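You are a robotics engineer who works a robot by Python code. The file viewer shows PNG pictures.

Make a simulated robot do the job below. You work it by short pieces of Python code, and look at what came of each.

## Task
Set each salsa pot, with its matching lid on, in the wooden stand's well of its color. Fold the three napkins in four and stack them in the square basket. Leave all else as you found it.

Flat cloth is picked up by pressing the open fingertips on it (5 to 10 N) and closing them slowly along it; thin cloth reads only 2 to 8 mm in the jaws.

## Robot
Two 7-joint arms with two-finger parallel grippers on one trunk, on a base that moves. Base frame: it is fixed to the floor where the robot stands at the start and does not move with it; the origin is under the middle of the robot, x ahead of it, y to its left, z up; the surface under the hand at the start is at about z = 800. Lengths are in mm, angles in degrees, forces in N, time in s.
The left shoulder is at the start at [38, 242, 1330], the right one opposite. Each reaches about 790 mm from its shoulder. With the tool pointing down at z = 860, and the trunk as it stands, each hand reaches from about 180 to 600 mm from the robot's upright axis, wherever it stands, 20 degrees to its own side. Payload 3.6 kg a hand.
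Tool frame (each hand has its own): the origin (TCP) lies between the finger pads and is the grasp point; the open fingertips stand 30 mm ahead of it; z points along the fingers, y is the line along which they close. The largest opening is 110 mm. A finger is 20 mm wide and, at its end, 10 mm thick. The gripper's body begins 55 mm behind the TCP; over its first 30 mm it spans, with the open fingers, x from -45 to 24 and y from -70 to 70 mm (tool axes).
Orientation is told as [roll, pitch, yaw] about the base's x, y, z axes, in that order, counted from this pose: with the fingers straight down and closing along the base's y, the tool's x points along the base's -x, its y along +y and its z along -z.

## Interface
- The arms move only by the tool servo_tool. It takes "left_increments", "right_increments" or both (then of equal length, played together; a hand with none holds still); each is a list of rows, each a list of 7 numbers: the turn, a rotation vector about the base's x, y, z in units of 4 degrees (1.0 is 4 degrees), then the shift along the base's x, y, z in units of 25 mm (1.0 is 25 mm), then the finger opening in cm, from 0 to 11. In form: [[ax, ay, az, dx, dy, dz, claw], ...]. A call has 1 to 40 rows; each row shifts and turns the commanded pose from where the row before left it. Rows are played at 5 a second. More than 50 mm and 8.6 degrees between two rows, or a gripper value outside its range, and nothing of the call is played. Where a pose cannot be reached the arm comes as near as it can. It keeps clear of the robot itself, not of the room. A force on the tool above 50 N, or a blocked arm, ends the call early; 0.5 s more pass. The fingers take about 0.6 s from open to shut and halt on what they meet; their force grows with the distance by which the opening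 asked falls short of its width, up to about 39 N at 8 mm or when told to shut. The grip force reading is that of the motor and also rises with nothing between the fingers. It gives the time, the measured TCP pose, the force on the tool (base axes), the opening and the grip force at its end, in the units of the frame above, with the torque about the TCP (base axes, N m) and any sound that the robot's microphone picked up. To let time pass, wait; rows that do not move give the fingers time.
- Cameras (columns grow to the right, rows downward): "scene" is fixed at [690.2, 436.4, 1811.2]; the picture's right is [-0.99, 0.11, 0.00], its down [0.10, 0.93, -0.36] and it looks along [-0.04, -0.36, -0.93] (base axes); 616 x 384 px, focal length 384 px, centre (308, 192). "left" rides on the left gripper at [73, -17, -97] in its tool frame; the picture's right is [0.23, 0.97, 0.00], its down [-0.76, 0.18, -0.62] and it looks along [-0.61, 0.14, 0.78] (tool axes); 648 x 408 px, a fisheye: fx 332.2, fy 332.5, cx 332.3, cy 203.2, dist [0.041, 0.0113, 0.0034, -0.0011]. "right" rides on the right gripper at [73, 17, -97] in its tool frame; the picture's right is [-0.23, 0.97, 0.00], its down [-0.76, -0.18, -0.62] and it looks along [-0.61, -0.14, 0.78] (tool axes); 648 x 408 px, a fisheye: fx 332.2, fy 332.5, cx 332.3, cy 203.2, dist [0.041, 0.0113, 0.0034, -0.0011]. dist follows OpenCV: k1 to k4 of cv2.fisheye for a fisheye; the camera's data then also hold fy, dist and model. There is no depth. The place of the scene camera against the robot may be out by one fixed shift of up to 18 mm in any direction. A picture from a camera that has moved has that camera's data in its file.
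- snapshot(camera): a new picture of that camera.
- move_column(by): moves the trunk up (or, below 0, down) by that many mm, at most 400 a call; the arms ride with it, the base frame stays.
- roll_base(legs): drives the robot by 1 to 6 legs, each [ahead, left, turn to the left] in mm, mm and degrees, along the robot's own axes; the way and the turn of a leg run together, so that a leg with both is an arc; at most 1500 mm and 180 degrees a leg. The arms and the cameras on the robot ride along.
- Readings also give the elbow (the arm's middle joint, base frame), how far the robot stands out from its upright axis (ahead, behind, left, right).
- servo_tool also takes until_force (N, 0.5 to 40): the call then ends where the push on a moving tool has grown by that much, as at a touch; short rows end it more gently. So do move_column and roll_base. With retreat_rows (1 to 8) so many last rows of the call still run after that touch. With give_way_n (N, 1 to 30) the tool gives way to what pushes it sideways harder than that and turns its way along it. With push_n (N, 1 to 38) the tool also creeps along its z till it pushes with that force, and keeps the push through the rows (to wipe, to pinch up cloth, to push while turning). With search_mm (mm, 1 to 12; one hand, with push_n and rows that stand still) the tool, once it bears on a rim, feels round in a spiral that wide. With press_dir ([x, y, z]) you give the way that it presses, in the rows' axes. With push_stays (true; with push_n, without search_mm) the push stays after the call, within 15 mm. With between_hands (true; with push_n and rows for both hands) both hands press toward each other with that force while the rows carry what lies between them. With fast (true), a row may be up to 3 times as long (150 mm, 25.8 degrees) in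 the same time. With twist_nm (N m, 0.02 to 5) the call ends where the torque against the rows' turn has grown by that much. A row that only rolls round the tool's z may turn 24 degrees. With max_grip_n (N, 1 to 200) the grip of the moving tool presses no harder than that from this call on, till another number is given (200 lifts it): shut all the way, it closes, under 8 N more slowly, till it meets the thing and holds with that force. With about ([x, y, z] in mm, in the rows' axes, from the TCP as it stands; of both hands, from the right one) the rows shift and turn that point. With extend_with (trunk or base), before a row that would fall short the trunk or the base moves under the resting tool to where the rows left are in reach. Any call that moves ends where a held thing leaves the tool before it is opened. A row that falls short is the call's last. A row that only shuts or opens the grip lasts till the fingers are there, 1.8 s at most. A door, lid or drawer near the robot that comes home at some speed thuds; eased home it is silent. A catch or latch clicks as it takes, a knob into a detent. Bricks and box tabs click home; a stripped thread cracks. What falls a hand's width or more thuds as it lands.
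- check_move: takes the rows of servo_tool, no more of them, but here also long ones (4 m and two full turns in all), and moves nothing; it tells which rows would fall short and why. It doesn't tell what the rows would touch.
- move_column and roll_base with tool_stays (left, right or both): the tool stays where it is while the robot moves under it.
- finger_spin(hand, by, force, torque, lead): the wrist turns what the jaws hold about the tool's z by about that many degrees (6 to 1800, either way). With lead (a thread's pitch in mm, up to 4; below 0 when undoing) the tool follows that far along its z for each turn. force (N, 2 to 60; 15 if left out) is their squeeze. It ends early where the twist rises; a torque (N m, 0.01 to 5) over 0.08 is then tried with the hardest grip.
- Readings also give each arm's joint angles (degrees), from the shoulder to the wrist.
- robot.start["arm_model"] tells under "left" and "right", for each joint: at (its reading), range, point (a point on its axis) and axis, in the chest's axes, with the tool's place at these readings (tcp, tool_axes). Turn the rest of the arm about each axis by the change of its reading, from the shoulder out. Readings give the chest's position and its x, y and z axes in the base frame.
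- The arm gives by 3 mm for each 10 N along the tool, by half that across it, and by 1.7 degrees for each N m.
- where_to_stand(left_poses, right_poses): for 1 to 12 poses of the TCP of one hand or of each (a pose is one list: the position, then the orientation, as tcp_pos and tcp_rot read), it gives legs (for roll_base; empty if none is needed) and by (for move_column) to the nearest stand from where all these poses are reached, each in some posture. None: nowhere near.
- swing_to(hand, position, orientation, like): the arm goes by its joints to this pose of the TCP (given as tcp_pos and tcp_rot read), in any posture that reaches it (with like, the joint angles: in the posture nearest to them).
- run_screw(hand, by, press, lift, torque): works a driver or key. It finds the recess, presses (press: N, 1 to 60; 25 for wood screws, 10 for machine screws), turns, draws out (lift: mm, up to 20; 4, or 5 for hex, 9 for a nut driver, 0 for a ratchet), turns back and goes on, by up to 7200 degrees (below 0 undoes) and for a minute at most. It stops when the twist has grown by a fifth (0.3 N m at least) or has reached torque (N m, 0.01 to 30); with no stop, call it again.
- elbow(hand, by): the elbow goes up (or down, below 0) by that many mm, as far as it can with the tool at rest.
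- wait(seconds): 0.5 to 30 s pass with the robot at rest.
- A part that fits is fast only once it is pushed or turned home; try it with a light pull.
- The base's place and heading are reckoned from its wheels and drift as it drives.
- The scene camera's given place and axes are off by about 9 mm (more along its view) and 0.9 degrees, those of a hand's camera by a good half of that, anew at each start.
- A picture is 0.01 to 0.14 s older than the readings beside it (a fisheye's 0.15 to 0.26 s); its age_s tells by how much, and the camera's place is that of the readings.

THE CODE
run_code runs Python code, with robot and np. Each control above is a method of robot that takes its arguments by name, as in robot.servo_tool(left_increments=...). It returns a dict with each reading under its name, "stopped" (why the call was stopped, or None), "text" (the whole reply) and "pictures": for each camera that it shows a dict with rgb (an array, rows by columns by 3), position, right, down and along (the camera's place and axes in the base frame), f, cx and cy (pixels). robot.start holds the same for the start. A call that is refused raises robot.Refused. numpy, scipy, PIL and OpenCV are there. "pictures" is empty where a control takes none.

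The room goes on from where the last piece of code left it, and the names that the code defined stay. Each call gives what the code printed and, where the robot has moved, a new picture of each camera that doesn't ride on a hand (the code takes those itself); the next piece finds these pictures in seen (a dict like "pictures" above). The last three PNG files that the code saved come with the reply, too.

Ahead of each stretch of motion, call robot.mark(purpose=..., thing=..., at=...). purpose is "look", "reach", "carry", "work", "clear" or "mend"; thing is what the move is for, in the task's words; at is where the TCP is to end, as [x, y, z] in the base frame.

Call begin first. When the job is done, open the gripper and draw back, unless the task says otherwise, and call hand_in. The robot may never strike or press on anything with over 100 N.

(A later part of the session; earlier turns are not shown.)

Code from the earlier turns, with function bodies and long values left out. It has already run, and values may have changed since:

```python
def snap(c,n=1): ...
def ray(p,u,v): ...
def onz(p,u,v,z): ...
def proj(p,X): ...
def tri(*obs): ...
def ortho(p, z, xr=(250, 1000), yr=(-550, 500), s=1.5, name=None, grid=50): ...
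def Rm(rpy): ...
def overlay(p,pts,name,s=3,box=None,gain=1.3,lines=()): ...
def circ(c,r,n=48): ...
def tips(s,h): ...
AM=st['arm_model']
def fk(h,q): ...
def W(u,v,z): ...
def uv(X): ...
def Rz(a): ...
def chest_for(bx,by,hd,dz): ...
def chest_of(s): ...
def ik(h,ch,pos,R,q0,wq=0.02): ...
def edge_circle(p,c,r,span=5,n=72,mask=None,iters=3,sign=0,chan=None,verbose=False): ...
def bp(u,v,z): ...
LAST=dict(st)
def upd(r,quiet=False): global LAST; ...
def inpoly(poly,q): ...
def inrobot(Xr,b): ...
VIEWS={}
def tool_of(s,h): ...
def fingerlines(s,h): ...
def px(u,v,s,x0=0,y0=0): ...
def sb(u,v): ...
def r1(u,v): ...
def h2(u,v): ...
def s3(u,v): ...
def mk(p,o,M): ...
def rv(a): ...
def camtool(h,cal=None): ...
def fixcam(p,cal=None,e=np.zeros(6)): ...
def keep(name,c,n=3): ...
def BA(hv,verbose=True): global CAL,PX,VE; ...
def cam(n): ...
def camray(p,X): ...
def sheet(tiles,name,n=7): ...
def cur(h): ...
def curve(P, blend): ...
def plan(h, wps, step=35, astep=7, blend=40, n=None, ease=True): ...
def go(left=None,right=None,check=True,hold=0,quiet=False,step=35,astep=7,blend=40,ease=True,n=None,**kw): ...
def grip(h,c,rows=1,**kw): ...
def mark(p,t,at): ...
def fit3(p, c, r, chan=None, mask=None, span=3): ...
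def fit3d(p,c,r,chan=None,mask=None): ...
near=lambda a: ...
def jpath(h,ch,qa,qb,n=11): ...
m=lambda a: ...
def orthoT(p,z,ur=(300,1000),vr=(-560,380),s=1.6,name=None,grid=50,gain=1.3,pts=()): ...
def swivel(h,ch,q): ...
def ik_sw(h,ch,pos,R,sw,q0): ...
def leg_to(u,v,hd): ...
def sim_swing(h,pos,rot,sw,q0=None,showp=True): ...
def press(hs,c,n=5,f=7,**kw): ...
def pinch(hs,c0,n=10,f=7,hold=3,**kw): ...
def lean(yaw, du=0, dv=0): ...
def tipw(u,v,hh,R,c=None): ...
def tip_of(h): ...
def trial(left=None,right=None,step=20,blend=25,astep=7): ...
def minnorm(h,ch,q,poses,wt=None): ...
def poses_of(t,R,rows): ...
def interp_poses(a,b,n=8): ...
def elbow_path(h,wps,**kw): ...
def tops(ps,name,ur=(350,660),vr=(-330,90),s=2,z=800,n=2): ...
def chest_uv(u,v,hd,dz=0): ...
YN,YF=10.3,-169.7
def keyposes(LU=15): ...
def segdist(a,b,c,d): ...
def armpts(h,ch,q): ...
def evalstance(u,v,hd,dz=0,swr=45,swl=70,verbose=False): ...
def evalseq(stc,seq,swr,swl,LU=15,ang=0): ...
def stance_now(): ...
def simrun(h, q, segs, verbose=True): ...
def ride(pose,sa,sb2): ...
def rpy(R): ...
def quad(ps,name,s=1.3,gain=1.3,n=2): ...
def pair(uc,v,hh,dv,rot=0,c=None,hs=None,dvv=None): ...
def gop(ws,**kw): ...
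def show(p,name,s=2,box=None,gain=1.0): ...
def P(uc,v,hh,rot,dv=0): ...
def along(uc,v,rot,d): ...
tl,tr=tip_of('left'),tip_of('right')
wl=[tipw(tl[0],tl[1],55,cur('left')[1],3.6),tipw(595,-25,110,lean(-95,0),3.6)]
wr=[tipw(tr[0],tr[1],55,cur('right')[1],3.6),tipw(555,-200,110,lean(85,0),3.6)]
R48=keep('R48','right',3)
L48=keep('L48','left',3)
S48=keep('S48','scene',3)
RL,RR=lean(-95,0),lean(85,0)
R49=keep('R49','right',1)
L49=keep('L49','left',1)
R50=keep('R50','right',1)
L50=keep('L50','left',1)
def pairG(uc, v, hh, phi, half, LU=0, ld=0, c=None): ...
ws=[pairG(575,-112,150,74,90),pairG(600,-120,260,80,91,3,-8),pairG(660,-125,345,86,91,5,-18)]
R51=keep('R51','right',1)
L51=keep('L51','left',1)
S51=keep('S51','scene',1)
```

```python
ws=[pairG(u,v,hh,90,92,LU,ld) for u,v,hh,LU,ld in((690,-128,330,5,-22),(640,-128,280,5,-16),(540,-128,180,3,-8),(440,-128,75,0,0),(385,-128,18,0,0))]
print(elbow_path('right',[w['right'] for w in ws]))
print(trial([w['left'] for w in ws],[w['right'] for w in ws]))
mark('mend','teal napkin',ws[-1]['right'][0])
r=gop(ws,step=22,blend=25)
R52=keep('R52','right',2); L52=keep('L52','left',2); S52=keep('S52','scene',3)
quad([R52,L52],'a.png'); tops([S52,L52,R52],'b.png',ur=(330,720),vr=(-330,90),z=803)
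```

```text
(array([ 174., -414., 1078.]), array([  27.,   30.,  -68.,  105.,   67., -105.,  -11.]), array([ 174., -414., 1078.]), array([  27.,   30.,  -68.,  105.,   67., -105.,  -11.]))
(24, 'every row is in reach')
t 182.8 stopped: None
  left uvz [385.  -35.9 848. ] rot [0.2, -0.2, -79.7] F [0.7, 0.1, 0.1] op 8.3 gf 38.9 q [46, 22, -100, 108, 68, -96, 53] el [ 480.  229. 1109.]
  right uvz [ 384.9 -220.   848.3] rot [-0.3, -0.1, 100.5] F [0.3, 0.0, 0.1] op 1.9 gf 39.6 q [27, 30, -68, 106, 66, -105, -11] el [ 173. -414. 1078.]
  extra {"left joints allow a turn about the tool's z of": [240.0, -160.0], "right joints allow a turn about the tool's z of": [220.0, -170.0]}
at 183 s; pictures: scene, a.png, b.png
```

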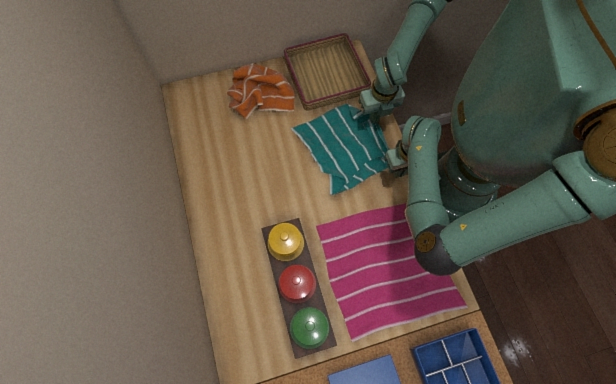

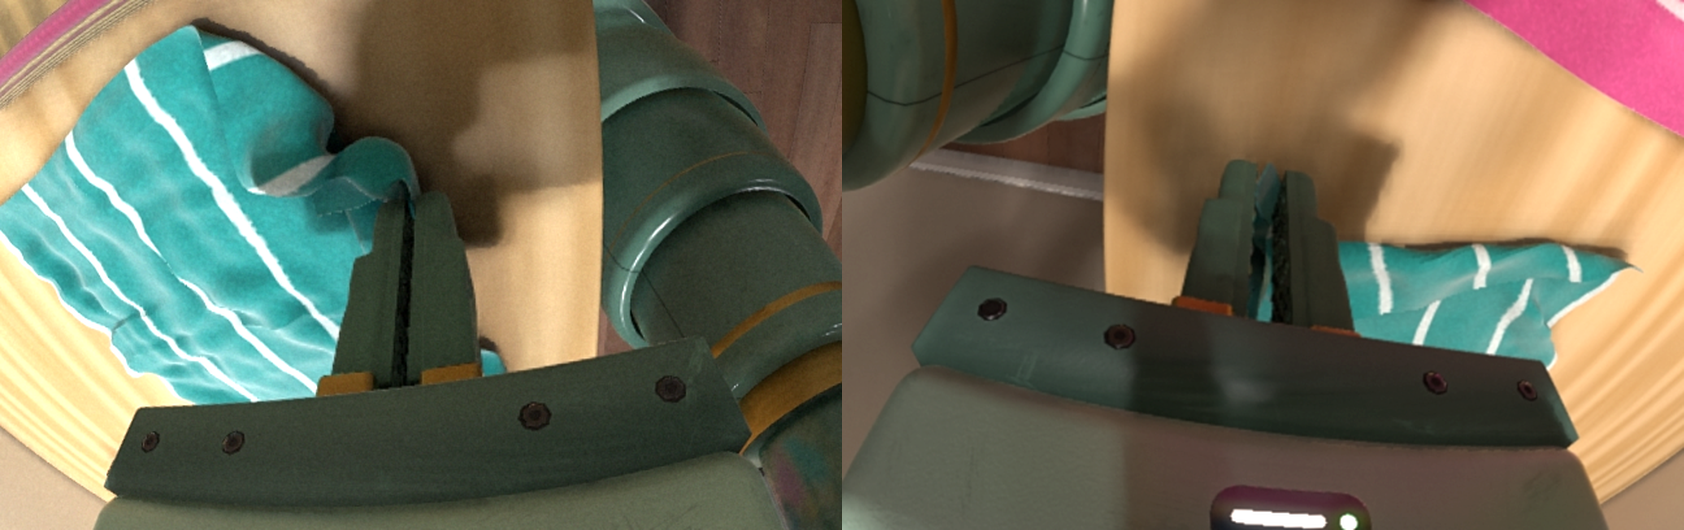

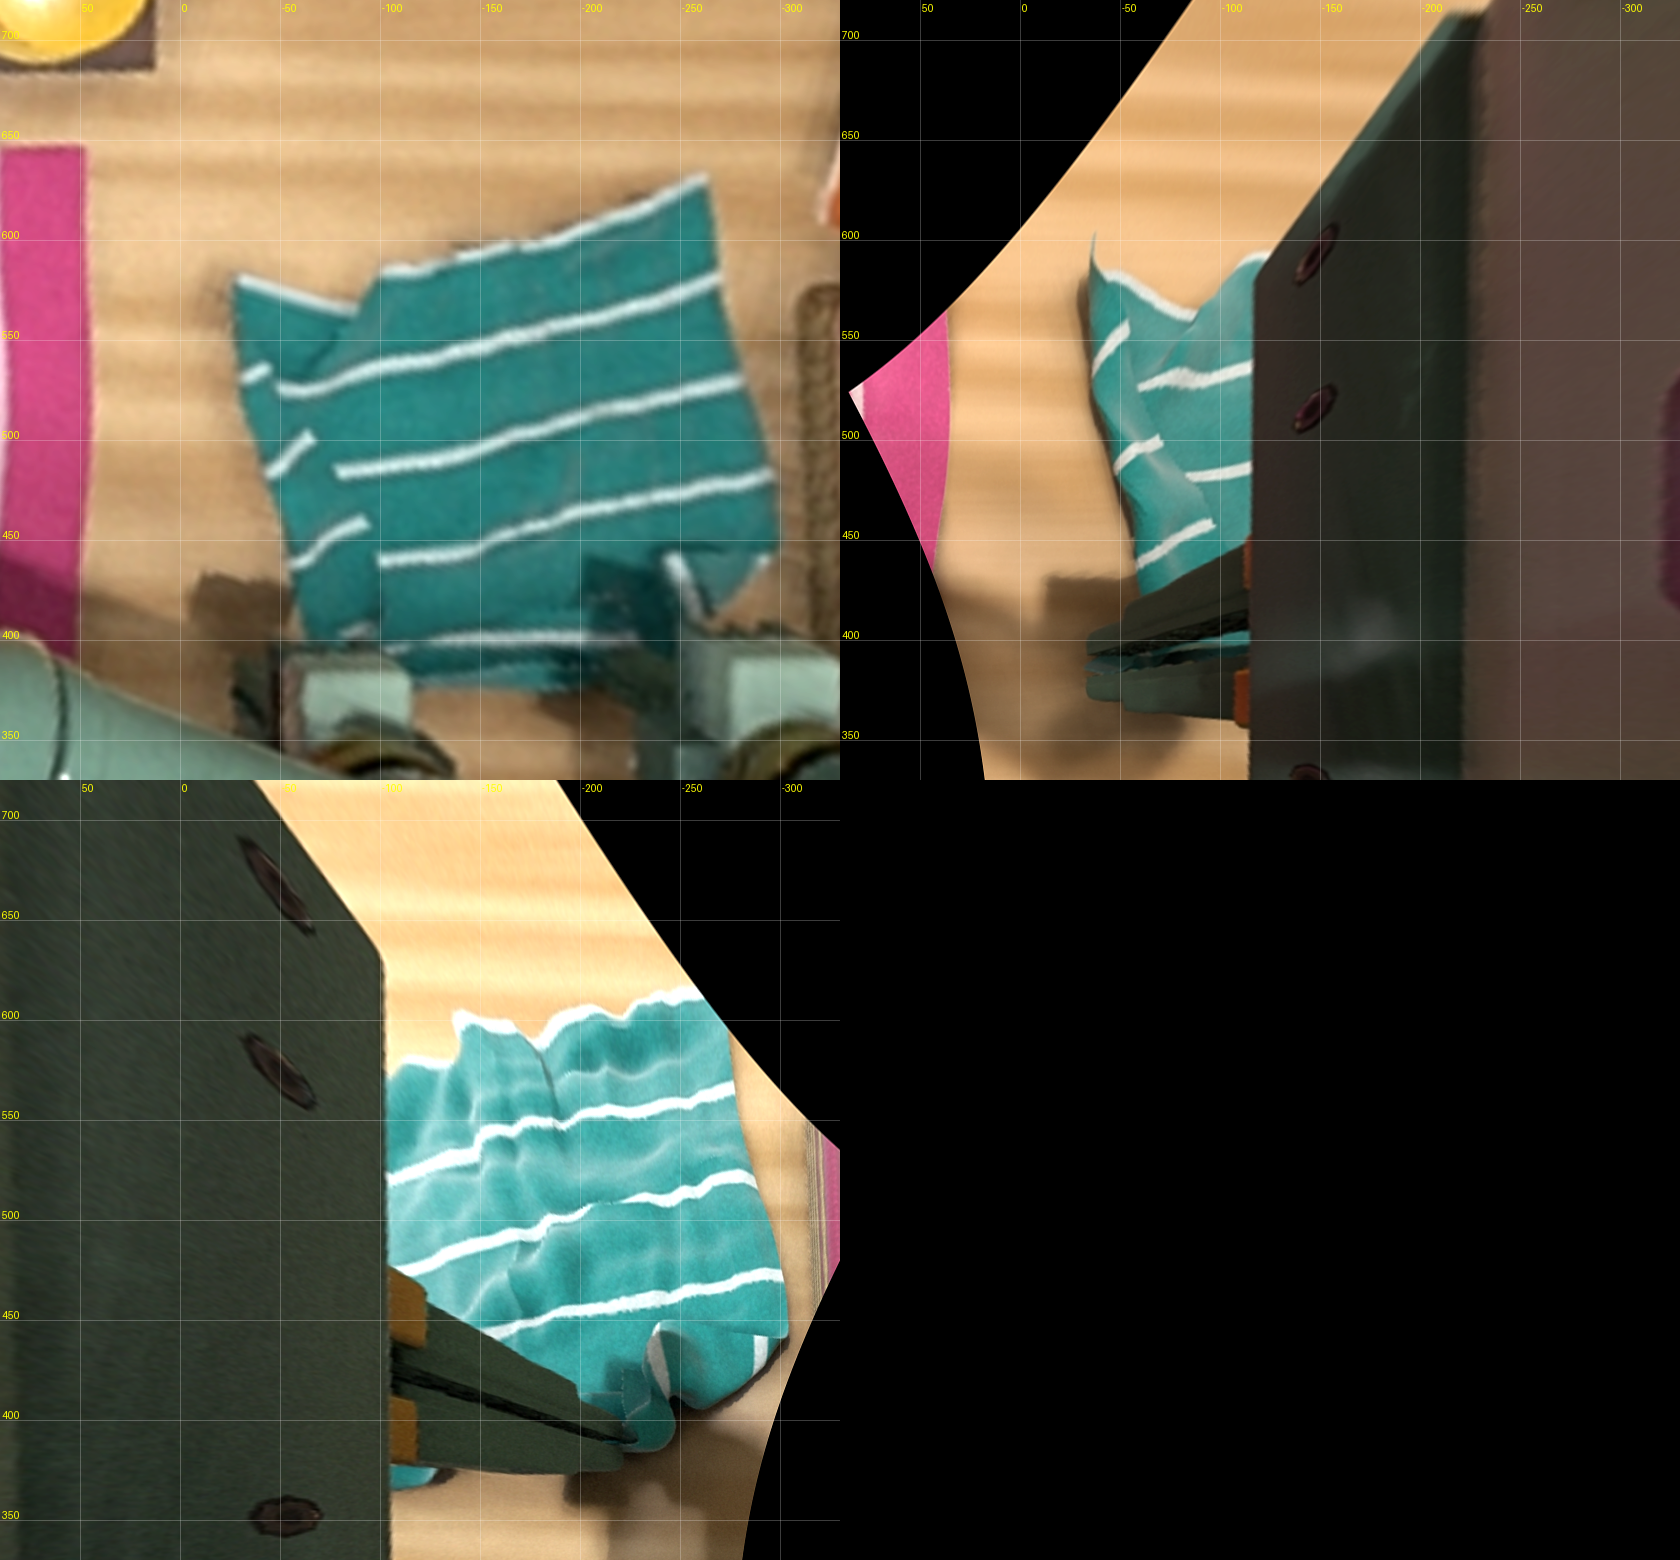

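```python
import inspect
ps=keep('s_a','scene'); pl=keep('l_a','left'); pr=keep('r_a','right')
orthoT(fixcam(ps),800,ur=(300,850),vr=(-560,380),s=1.6,name='a.png')
quad([pl,pr],'b.png',s=1.5)
tops([pl,pr],'c.png',ur=(330,700),vr=(-350,60),s=2)
print(stance_now(), LAST.keys())
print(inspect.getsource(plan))
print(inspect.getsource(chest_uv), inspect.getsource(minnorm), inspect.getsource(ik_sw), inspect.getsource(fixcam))
```

```text
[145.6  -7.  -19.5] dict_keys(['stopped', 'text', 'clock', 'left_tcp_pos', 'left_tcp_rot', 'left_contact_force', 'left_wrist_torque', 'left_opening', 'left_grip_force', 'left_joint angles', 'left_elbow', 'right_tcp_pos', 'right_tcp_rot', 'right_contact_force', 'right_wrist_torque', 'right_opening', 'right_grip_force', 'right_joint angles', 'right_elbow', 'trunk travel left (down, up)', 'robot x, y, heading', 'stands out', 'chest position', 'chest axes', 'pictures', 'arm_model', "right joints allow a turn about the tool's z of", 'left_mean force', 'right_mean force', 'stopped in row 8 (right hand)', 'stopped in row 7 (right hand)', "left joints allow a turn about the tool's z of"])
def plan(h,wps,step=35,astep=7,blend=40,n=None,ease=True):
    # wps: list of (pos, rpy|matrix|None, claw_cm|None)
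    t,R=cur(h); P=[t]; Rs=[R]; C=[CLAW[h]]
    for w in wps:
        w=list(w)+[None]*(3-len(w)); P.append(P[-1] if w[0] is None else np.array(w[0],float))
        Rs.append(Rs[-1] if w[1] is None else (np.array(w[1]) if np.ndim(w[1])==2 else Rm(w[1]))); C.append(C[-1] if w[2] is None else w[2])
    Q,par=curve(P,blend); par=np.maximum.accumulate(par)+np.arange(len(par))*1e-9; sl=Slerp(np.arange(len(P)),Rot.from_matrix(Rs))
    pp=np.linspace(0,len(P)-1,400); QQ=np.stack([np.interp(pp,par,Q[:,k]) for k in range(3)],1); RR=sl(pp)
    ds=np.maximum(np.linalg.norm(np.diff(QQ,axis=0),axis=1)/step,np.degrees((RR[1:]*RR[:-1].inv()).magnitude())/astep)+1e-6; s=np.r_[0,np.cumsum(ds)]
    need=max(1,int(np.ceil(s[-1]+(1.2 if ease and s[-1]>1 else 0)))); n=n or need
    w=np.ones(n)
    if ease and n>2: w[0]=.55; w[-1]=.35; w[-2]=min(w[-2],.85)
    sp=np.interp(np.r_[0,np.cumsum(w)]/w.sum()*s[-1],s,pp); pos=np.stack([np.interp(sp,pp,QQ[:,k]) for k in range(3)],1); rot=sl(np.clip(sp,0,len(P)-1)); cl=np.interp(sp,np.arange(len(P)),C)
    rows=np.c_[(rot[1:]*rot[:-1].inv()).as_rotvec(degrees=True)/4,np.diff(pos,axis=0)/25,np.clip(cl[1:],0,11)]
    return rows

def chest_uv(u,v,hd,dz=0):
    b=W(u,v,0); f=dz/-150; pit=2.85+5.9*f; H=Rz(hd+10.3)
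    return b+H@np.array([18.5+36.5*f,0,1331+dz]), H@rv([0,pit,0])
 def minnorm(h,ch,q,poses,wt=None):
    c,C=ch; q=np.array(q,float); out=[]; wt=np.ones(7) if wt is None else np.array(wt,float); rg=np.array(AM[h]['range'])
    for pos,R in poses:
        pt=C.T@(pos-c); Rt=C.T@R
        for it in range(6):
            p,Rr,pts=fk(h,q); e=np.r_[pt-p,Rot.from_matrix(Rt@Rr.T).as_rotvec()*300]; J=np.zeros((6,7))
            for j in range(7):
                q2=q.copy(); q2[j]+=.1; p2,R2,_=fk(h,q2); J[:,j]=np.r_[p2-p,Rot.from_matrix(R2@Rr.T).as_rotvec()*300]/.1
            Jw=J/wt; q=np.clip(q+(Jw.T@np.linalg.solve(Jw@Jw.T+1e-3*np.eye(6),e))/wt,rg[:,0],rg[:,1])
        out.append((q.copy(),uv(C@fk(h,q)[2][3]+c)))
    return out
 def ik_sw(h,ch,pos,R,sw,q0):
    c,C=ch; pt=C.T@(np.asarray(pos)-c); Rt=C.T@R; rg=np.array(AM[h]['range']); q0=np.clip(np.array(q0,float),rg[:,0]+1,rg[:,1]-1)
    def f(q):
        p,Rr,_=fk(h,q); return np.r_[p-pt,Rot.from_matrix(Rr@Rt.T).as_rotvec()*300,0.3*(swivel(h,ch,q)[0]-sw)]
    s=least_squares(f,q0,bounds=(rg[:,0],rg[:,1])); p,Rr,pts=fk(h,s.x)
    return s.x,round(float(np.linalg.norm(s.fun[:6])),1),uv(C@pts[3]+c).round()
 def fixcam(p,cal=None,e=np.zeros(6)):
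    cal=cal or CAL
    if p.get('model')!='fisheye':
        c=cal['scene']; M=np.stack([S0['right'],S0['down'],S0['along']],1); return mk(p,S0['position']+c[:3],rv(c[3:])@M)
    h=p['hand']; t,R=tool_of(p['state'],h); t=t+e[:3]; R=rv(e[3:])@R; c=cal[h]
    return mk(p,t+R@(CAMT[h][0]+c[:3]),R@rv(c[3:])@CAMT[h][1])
at 183 s; pictures: a.png, b.png, c.png
```

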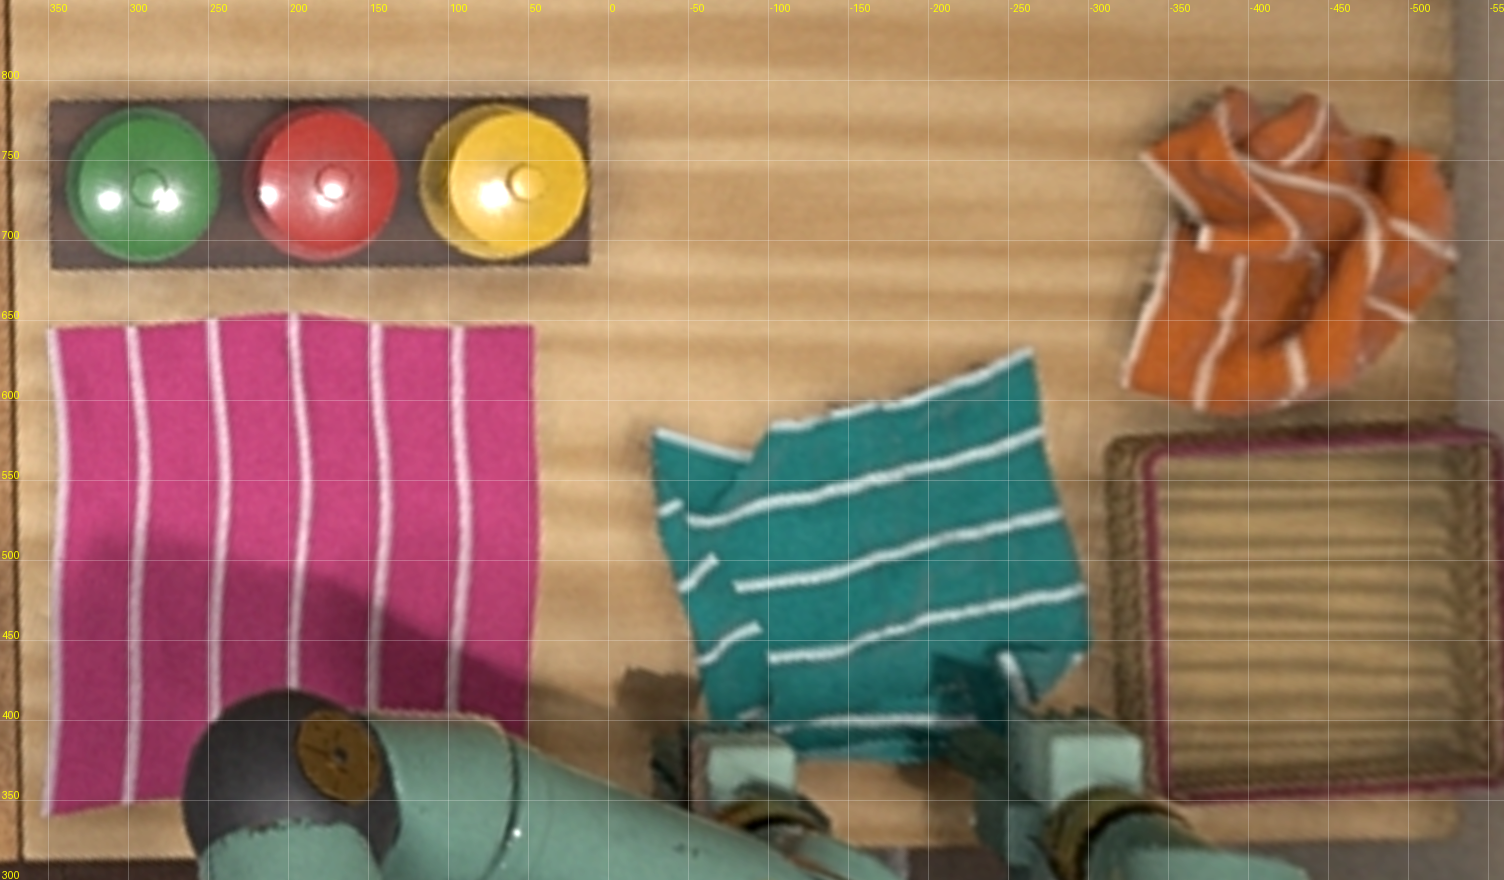

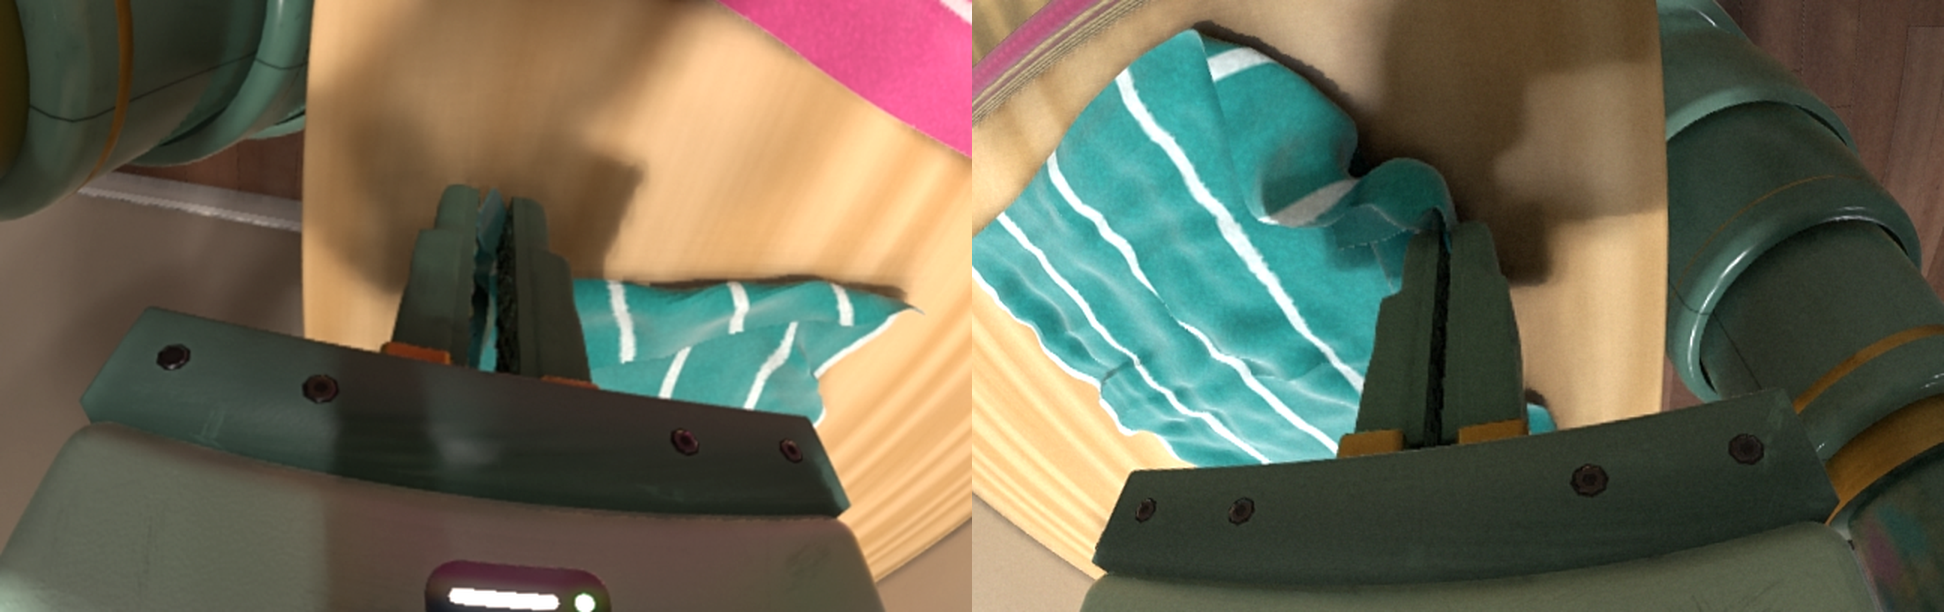

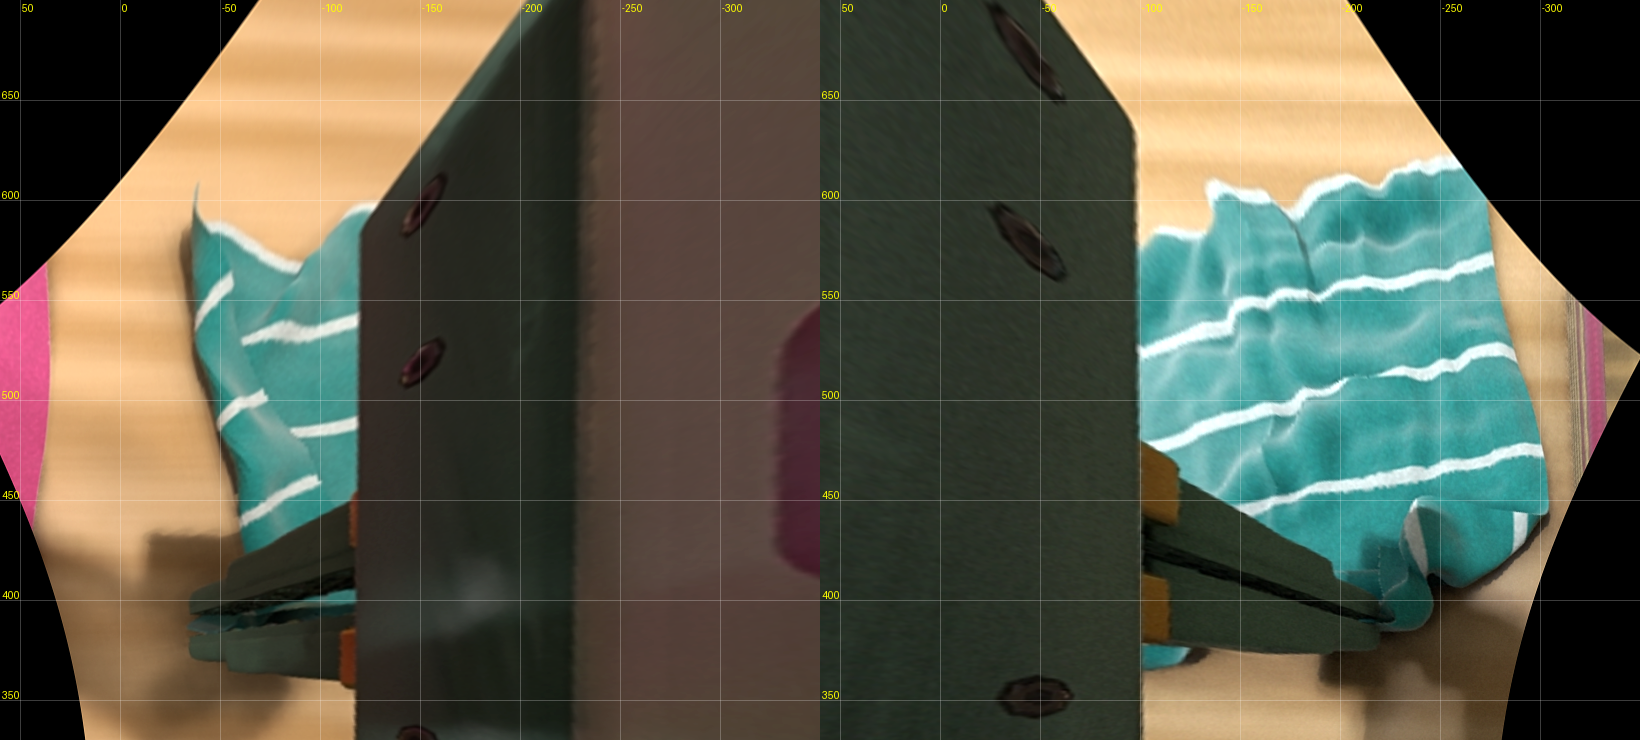

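```python
RRc=lean(70.3); RLc=lean(-15)
wl=[tipw(385,-36,20,cur('left')[1],3.6),tipw(392,-36,75,cur('left')[1],4.4),tipw(560,-30,85,RLc,4.6)]
wr=[tipw(385,-220,20,cur('right')[1],3.6),tipw(392,-220,75,cur('right')[1],4.4),tipw(600,-255,80,RRc,4.6)]
print(elbow_path('right',wr),elbow_path('left',wl))
print(trial(wl,wr,step=30))
```

```text
(array([ 190., -423., 1090.]), array([  31.,   31.,  -66.,  111.,   76., -115.,   -4.]), array([ 325., -339., 1136.]), array([  51.,    7.,  -57.,   59.,   75., -106.,   -6.])) (array([ 487.,  230., 1116.]), array([  47.,   23., -100.,  111.,   71.,  -99.,   55.]), array([ 521.,  251., 1163.]), array([ 56.,  29., -84.,  96.,  87., -98.,  92.]))
(13, 'every row is in reach')
at 183 s; pictures: scene
```

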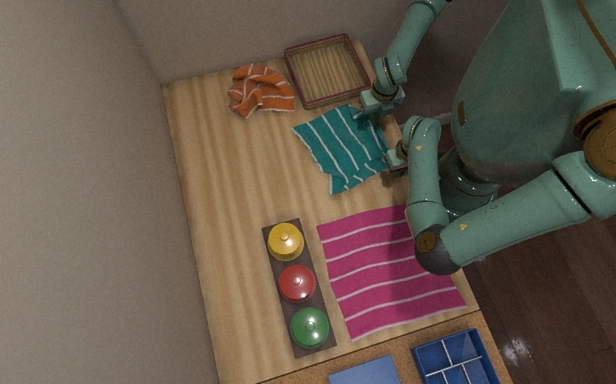

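```python
print(np.array(AM['left']['range']).tolist(), np.array(AM['right']['range']).tolist())
S=tuple(stance_now())
def P(w): return (w[0],w[1])
for yl,yr in((-15,70.3),(-35,55.3),(-50,70.3)):
    print('yaws',yl,yr)
    segsL=[(S,cur('left')),(S,P(tipw(580,-32,85,lean(yl)))),(S,P(tipw(580,-32,0,lean(yl)))),(S,P(tipw(610,0,320,lean(-60,-20,10)))),(S,P(tipw(400,0,140,lean(-60,0,10)))),(S,P(tipw(545,0,10,lean(-45,0,10))))]
    segsR=[(S,cur('right')),(S,P(tipw(615,-255,85,lean(yr)))),(S,P(tipw(615,-255,0,lean(yr)))),(S,P(tipw(610,-260,320,lean(80,-20,-10)))),(S,P(tipw(400,-260,140,lean(80,0,-10)))),(S,P(tipw(545,-260,10,lean(65,0,-10))))]
    simrun('left',LAST['left_joint angles'],segsL); simrun('right',LAST['right_joint angles'],segsR)
```

```text
[[-66.0, 170.0], [-23.0, 147.0], [-147.0, 147.0], [2.0, 144.0], [-164.0, 164.0], [-164.0, 164.0], [-172.0, 172.0]] [[-66.0, 170.0], [-23.0, 147.0], [-147.0, 147.0], [2.0, 144.0], [-164.0, 164.0], [-164.0, 164.0], [-172.0, 172.0]]
yaws -15 70.3
  left [580. -32. 915.] err 0 margin 37 min elv 237 [ 57  28 -82  92  88 -98  88] [ 524.  246. 1163.]
  left [580. -32. 830.] err 0 margin 46 min elv 225 [ 49  23 -83  77  77 -85  77] [ 500.  225. 1127.]
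  left [ 600.    5. 1148.] err 0 margin 17 min elv 249 [  79   46  -75  127  100 -112   63] [ 549.  323. 1280.]
  left [400.   5. 970.] err 0 margin 7 min elv 309 [  51   39  -91  136   75 -103   77] [ 502.  309. 1156.]
  left [545.   5. 840.] err 0 margin 14 min elv 301 [ 45  37 -84  95  71 -73  47] [ 488.  301. 1134.]
  right [ 615. -255.  915.] err 0 margin 27 min elv -408 [  53    4  -56   54   75 -105   -8] [ 338. -331. 1144.]
  right [ 615. -255.  830.] err 0 margin 16 min elv -325 [ 55  -7 -59  21  66 -79 -30] [ 359. -270. 1154.]
  right [ 600. -265. 1148.] err 0 margin 28 min elv -427 [  60   22  -45   98   99 -123    8] [ 315. -427. 1188.]
  right [ 400. -265.  970.] err 0 margin 24 min elv -465 [  31   40  -51  120   95 -118   11] [ 167. -465. 1114.]
  right [ 545. -265.  840.] err 0 margin 31 min elv -449 [ 38  12 -48  64  72 -96 -12] [ 268. -355. 1088.]
yaws -35 55.3
  left [580. -32. 915.] err 0 margin 37 min elv 236 [ 58  29 -84  92  88 -96  68] [ 528.  245. 1168.]
  left [580. -32. 830.] err 0 margin 46 min elv 224 [ 50  23 -85  77  78 -84  57] [ 503.  224. 1131.]
  left [ 600.    5. 1148.] err 0 margin 17 min elv 250 [  80   46  -77  127  100 -111   63] [ 550.  324. 1285.]
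  left [400.   5. 970.] err 0 margin 7 min elv 308 [  52   39  -92  136   75 -101   77] [ 506.  308. 1160.]
  left [545.   5. 840.] err 0 margin 14 min elv 300 [ 46  37 -85  95  71 -72  47] [ 491.  300. 1138.]
  right [ 615. -255.  915.] err 0 margin 27 min elv -407 [  53    4  -54   54   74 -106    7] [ 337. -328. 1141.]
  right [ 615. -255.  830.] err 0 margin 15 min elv -323 [ 55  -8 -57  21  65 -79 -15] [ 359. -270. 1154.]
  right [ 600. -265. 1148.] err 0 margin 28 min elv -426 [  60   22  -45   98   99 -123    8] [ 315. -426. 1186.]
  right [ 400. -265.  970.] err 0 margin 24 min elv -463 [  30   40  -51  120   95 -119   11] [ 166. -463. 1113.]
  right [ 545. -265.  840.] err 0 margin 31 min elv -447 [ 38  12 -48  64  72 -96 -12] [ 268. -354. 1087.]
yaws -50 70.3
  left [580. -32. 915.] err 0 margin 37 min elv 236 [ 59  29 -86  92  88 -95  53] [ 530.  245. 1172.]
  left [580. -32. 830.] err 0 margin 46 min elv 223 [ 51  23 -86  77  78 -83  42] [ 506.  223. 1134.]
  left [ 600.    5. 1148.] err 0 margin 17 min elv 251 [  81   46  -78  127  100 -110   62] [ 550.  324. 1288.]
  left [400.   5. 970.] err 0 margin 7 min elv 307 [  53   39  -93  136   75 -101   77] [ 508.  307. 1163.]
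  left [545.   5. 840.] err 0 margin 14 min elv 299 [ 47  37 -86  95  71 -71  48] [ 494.  299. 1140.]
  right [ 615. -255.  915.] err 0 margin 27 min elv -408 [  53    4  -56   54   75 -105   -8] [ 338. -331. 1144.]
  right [ 615. -255.  830.] err 0 margin 16 min elv -325 [ 55  -7 -59  21  66 -79 -30] [ 359. -270. 1154.]
  right [ 600. -265. 1148.] err 0 margin 28 min elv -427 [  60   22  -45   98   99 -123    8] [ 315. -427. 1188.]
  right [ 400. -265.  970.] err 0 margin 24 min elv -465 [  31   40  -51  120   95 -118   11] [ 167. -465. 1114.]
  right [ 545. -265.  840.] err 0 margin 31 min elv -449 [ 38  12 -48  64  72 -96 -12] [ 268. -355. 1088.]
at 183 s; pictures: none, as the robot has not moved
```

```python
mark('clear','teal napkin',W(392,-220,905))
go(left=[tipw(385,-36,19,cur('left')[1],3.6)],right=[tipw(385,-220,19,cur('right')[1],3.6)],n=2,ease=False,quiet=True)
mark('reach','teal napkin hem corners',W(605,-250,905))
wl=[tipw(388,-36,75,cur('left')[1],4.4),tipw(570,-34,85,RLc,4.6)]
wr=[tipw(388,-220,75,cur('right')[1],4.4),tipw(608,-252,70,RRc,4.6)]
go(wl,wr,step=32)
ps=keep('s_b','scene'); pl=keep('l_b','left'); pr=keep('r_b','right')
orthoT(fixcam(ps),800,ur=(300,750),vr=(-400,150),s=2,name='a.png')
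quad([pl,pr],'b.png',s=1.5)
tops([pl,pr],'c.png',ur=(450,700),vr=(-330,30),s=2.6)
```

```text
t 186.9 stopped: None
  left uvz [570.8 -34.4 915.2] rot [0.0, 0.1, -15.0] F [0.4, -0.2, -0.1] op 45.4 gf 0.1 q [56, 28, -83, 93, 87, -98, 90] el [ 522.  245. 1163.]
  right uvz [ 608.7 -252.   900.7] rot [0.1, -0.2, 70.3] F [0.2, 0.0, 0.2] op 47.0 gf 0.1 q [52, 4, -57, 53, 74, -102, -9] el [ 333. -328. 1140.]
  extra {"left joints allow a turn about the tool's z of": [260.0, -80.0], "right joints allow a turn about the tool's z of": [200.0, -160.0]}
at 187 s; pictures: scene, a.png, b.png, c.png
```

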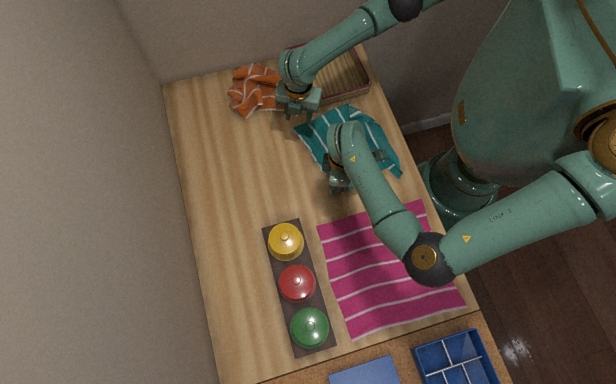

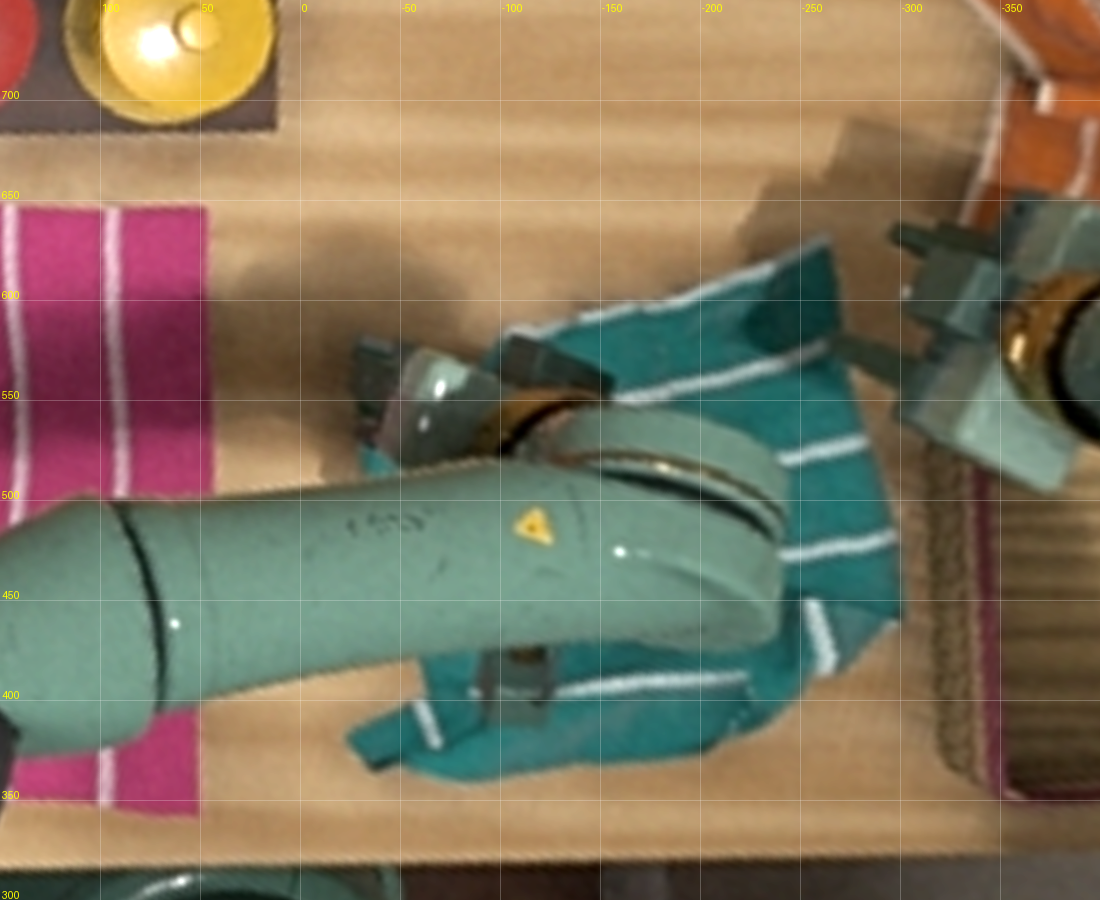

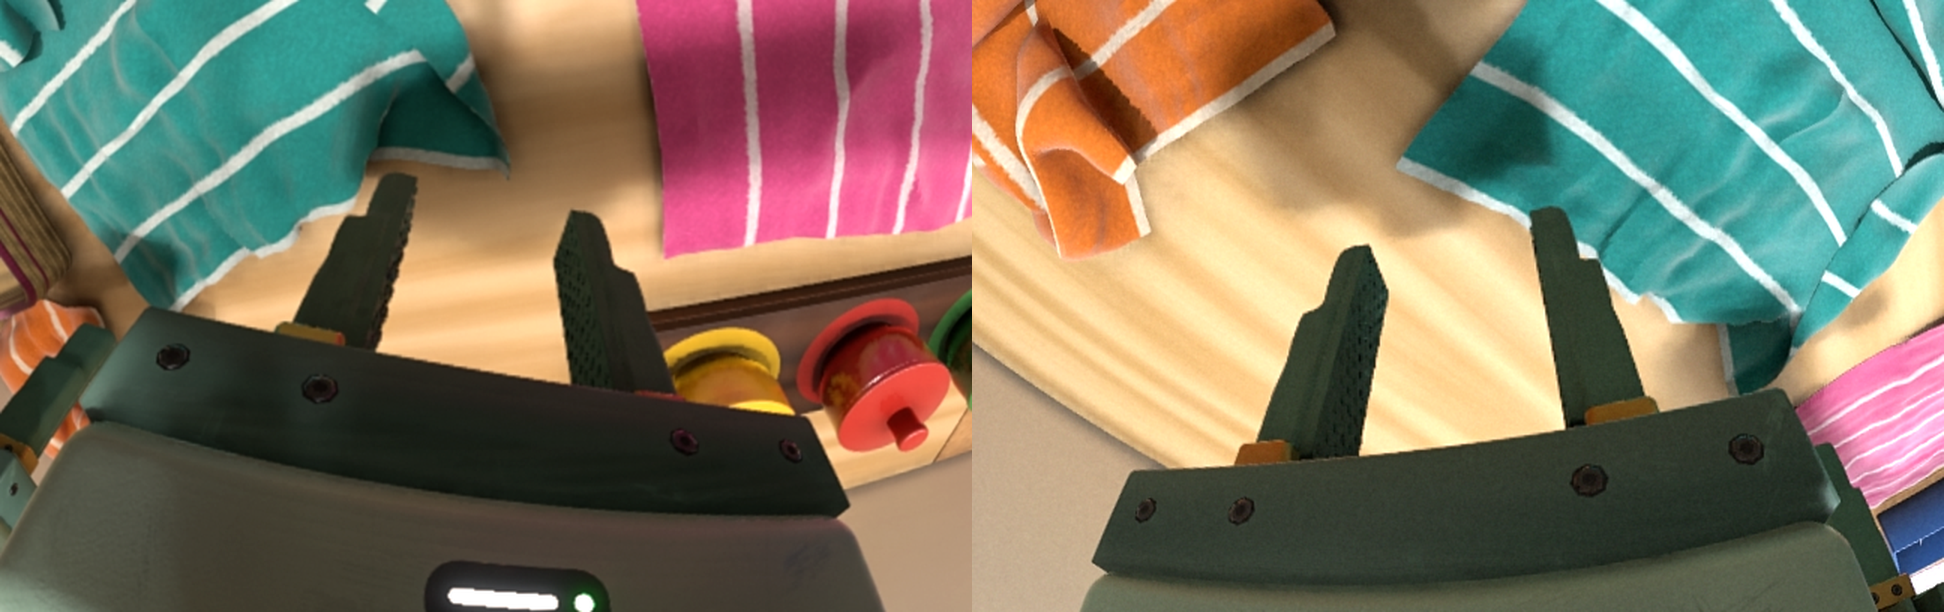

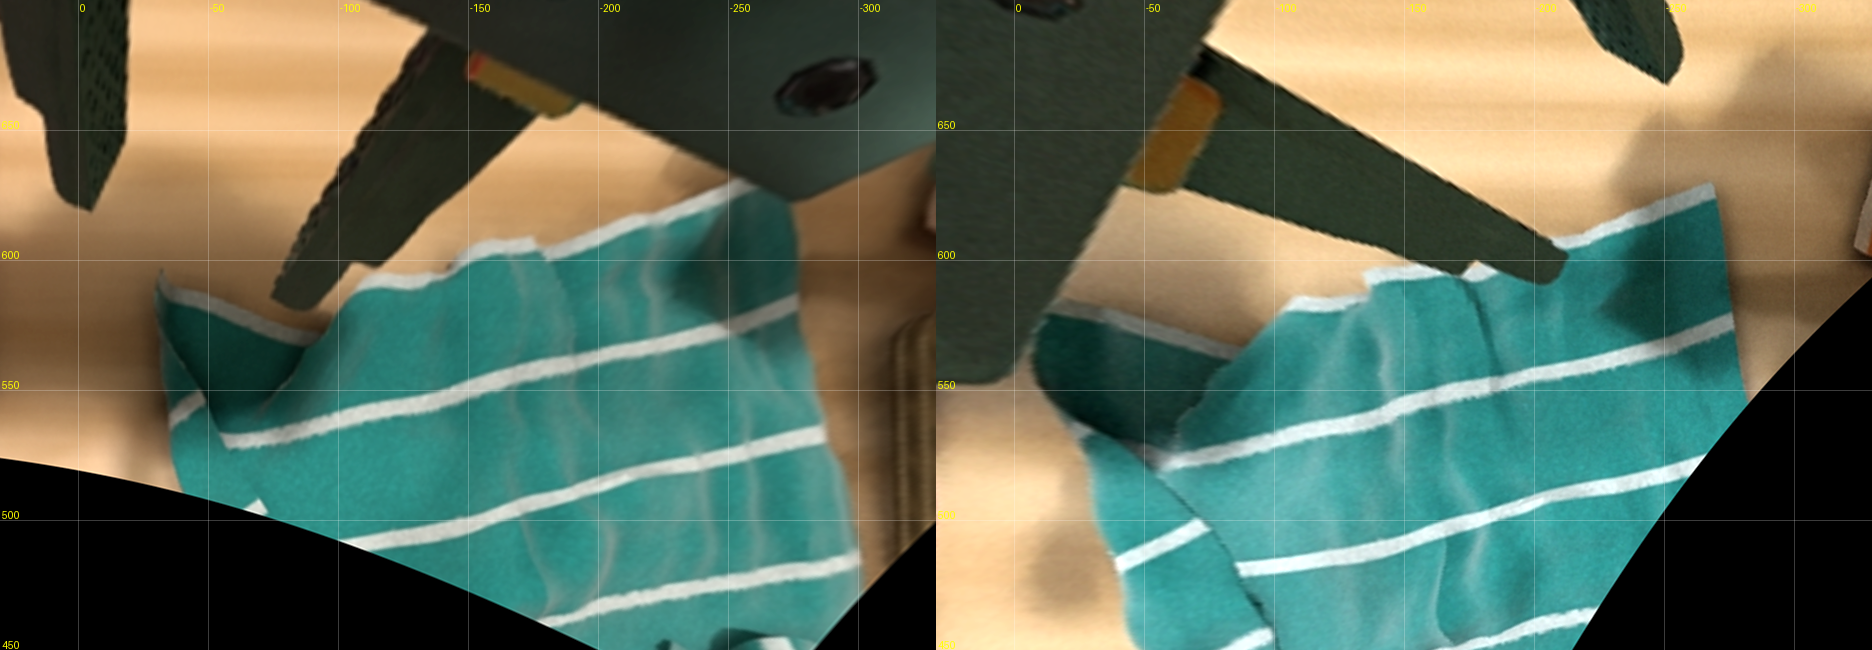

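```python
show(VIEWS['l_b'],'a.png',6,(220,0,380,150),1.6)
show(VIEWS['l_a'],'b.png',6,(480,160,648,300),1.3)
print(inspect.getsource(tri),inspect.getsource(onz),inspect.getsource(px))
```

```text
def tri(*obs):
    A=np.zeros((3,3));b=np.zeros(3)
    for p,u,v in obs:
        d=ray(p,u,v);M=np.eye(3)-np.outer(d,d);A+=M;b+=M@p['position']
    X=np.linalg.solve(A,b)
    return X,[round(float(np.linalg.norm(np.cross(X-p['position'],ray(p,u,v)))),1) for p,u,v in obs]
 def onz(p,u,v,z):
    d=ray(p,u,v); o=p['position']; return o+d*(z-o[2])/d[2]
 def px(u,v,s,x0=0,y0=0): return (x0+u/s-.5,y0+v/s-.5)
at 187 s; pictures: a.png, b.png
```

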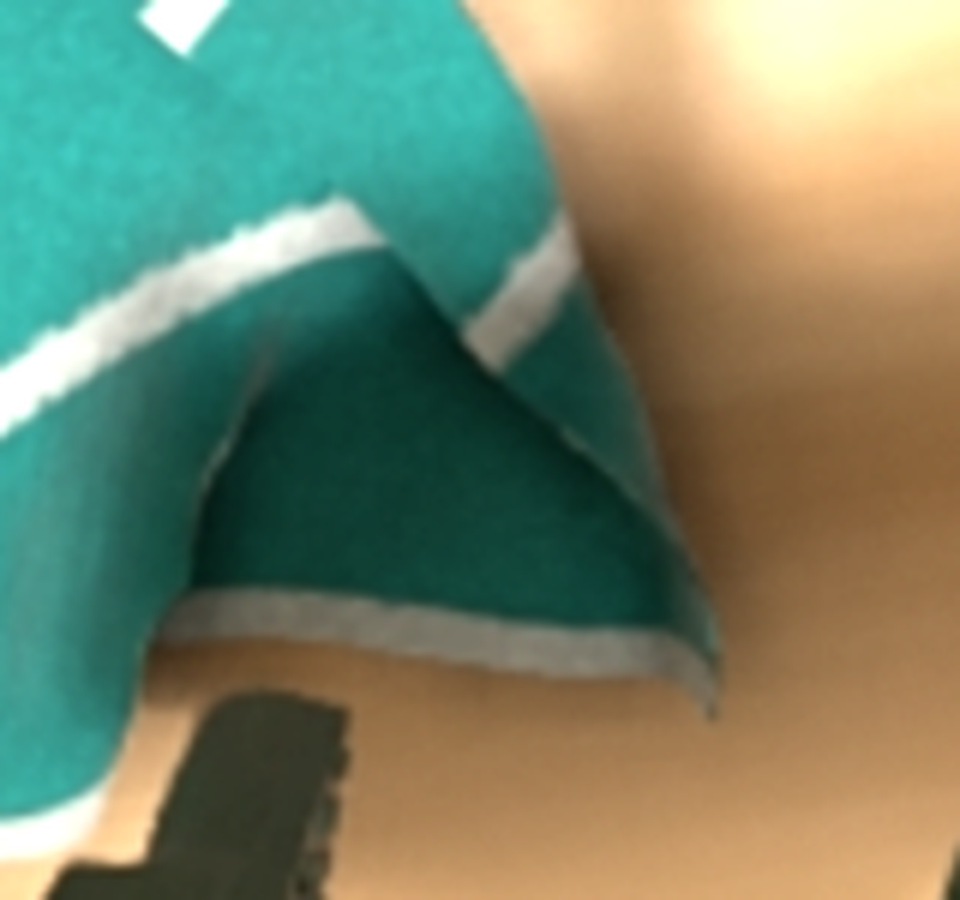

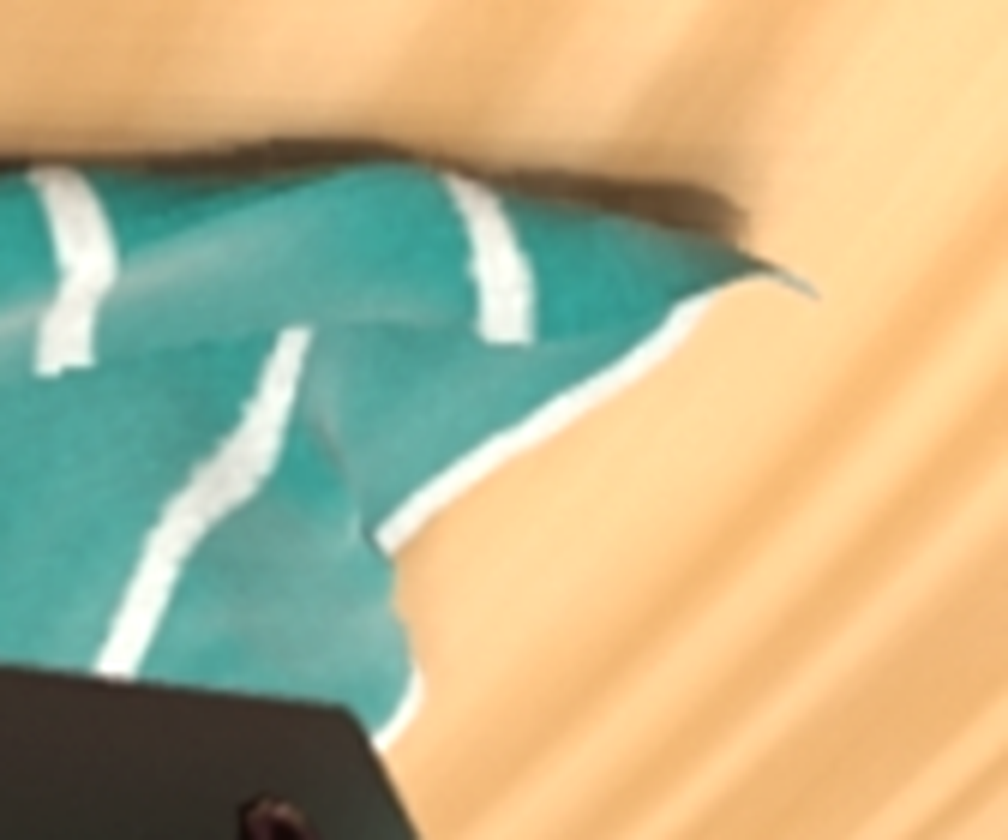

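```python
a=fixcam(VIEWS['l_a']); b=fixcam(VIEWS['l_b'])
for nm,pa,pb in(('corner',(822,298),(713,720)),('stripe end',(508,345),(480,352))):
    X,e=tri((a,*px(*pa,6,480,160)),(b,*px(*pb,6,220,0))); print(nm,uv(X),e)
r_=fixcam(VIEWS['r_b']); print(uv(onz(r_,*px(1397-972,164,1.5),801)))
print(uv(onz(b,*px(660,680,6,220,0),801)))
```

```text
corner [591.1 -32.3 811.3] [1.0, 1.0]
stripe end [544.1 -47.  813.7] [1.3, 1.3]
[ 627.6 -269.4  801. ]
[589.8 -37.1 801. ]
at 187 s; pictures: none, as the robot has not moved
```

```python
mark('reach','teal napkin hem corners',W(607,-257.6,831))
go([tipw(579,-41,32,RLc,3.5),tipw(579,-41,8,RLc,3.5)],[tipw(607,-257.6,30,RRc,3.5),tipw(607,-257.6,8,RRc,3.5)],step=22,blend=10)
pl=keep('l_c','left'); pr=keep('r_c','right')
quad([pl,pr],'b.png',s=1.5)
```

```text
t 188.4 stopped: None
  left uvz [577.7 -41.1 837.6] rot [0.1, 0.2, -15.1] F [0.2, -0.2, 0.3] op 34.6 gf 0.1 q [50, 22, -83, 77, 78, -87, 78] el [ 500.  218. 1130.]
  right uvz [ 607.3 -257.8  838. ] rot [0.1, 0.2, 70.2] F [0.2, 0.0, 0.5] op 34.9 gf 0.0 q [52, -2, -59, 33, 67, -85, -23] el [ 343. -293. 1142.]
  extra {"left joints allow a turn about the tool's z of": [250.0, -100.0], "right joints allow a turn about the tool's z of": [200.0, -150.0]}
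at 188 s; pictures: scene, b.png
```

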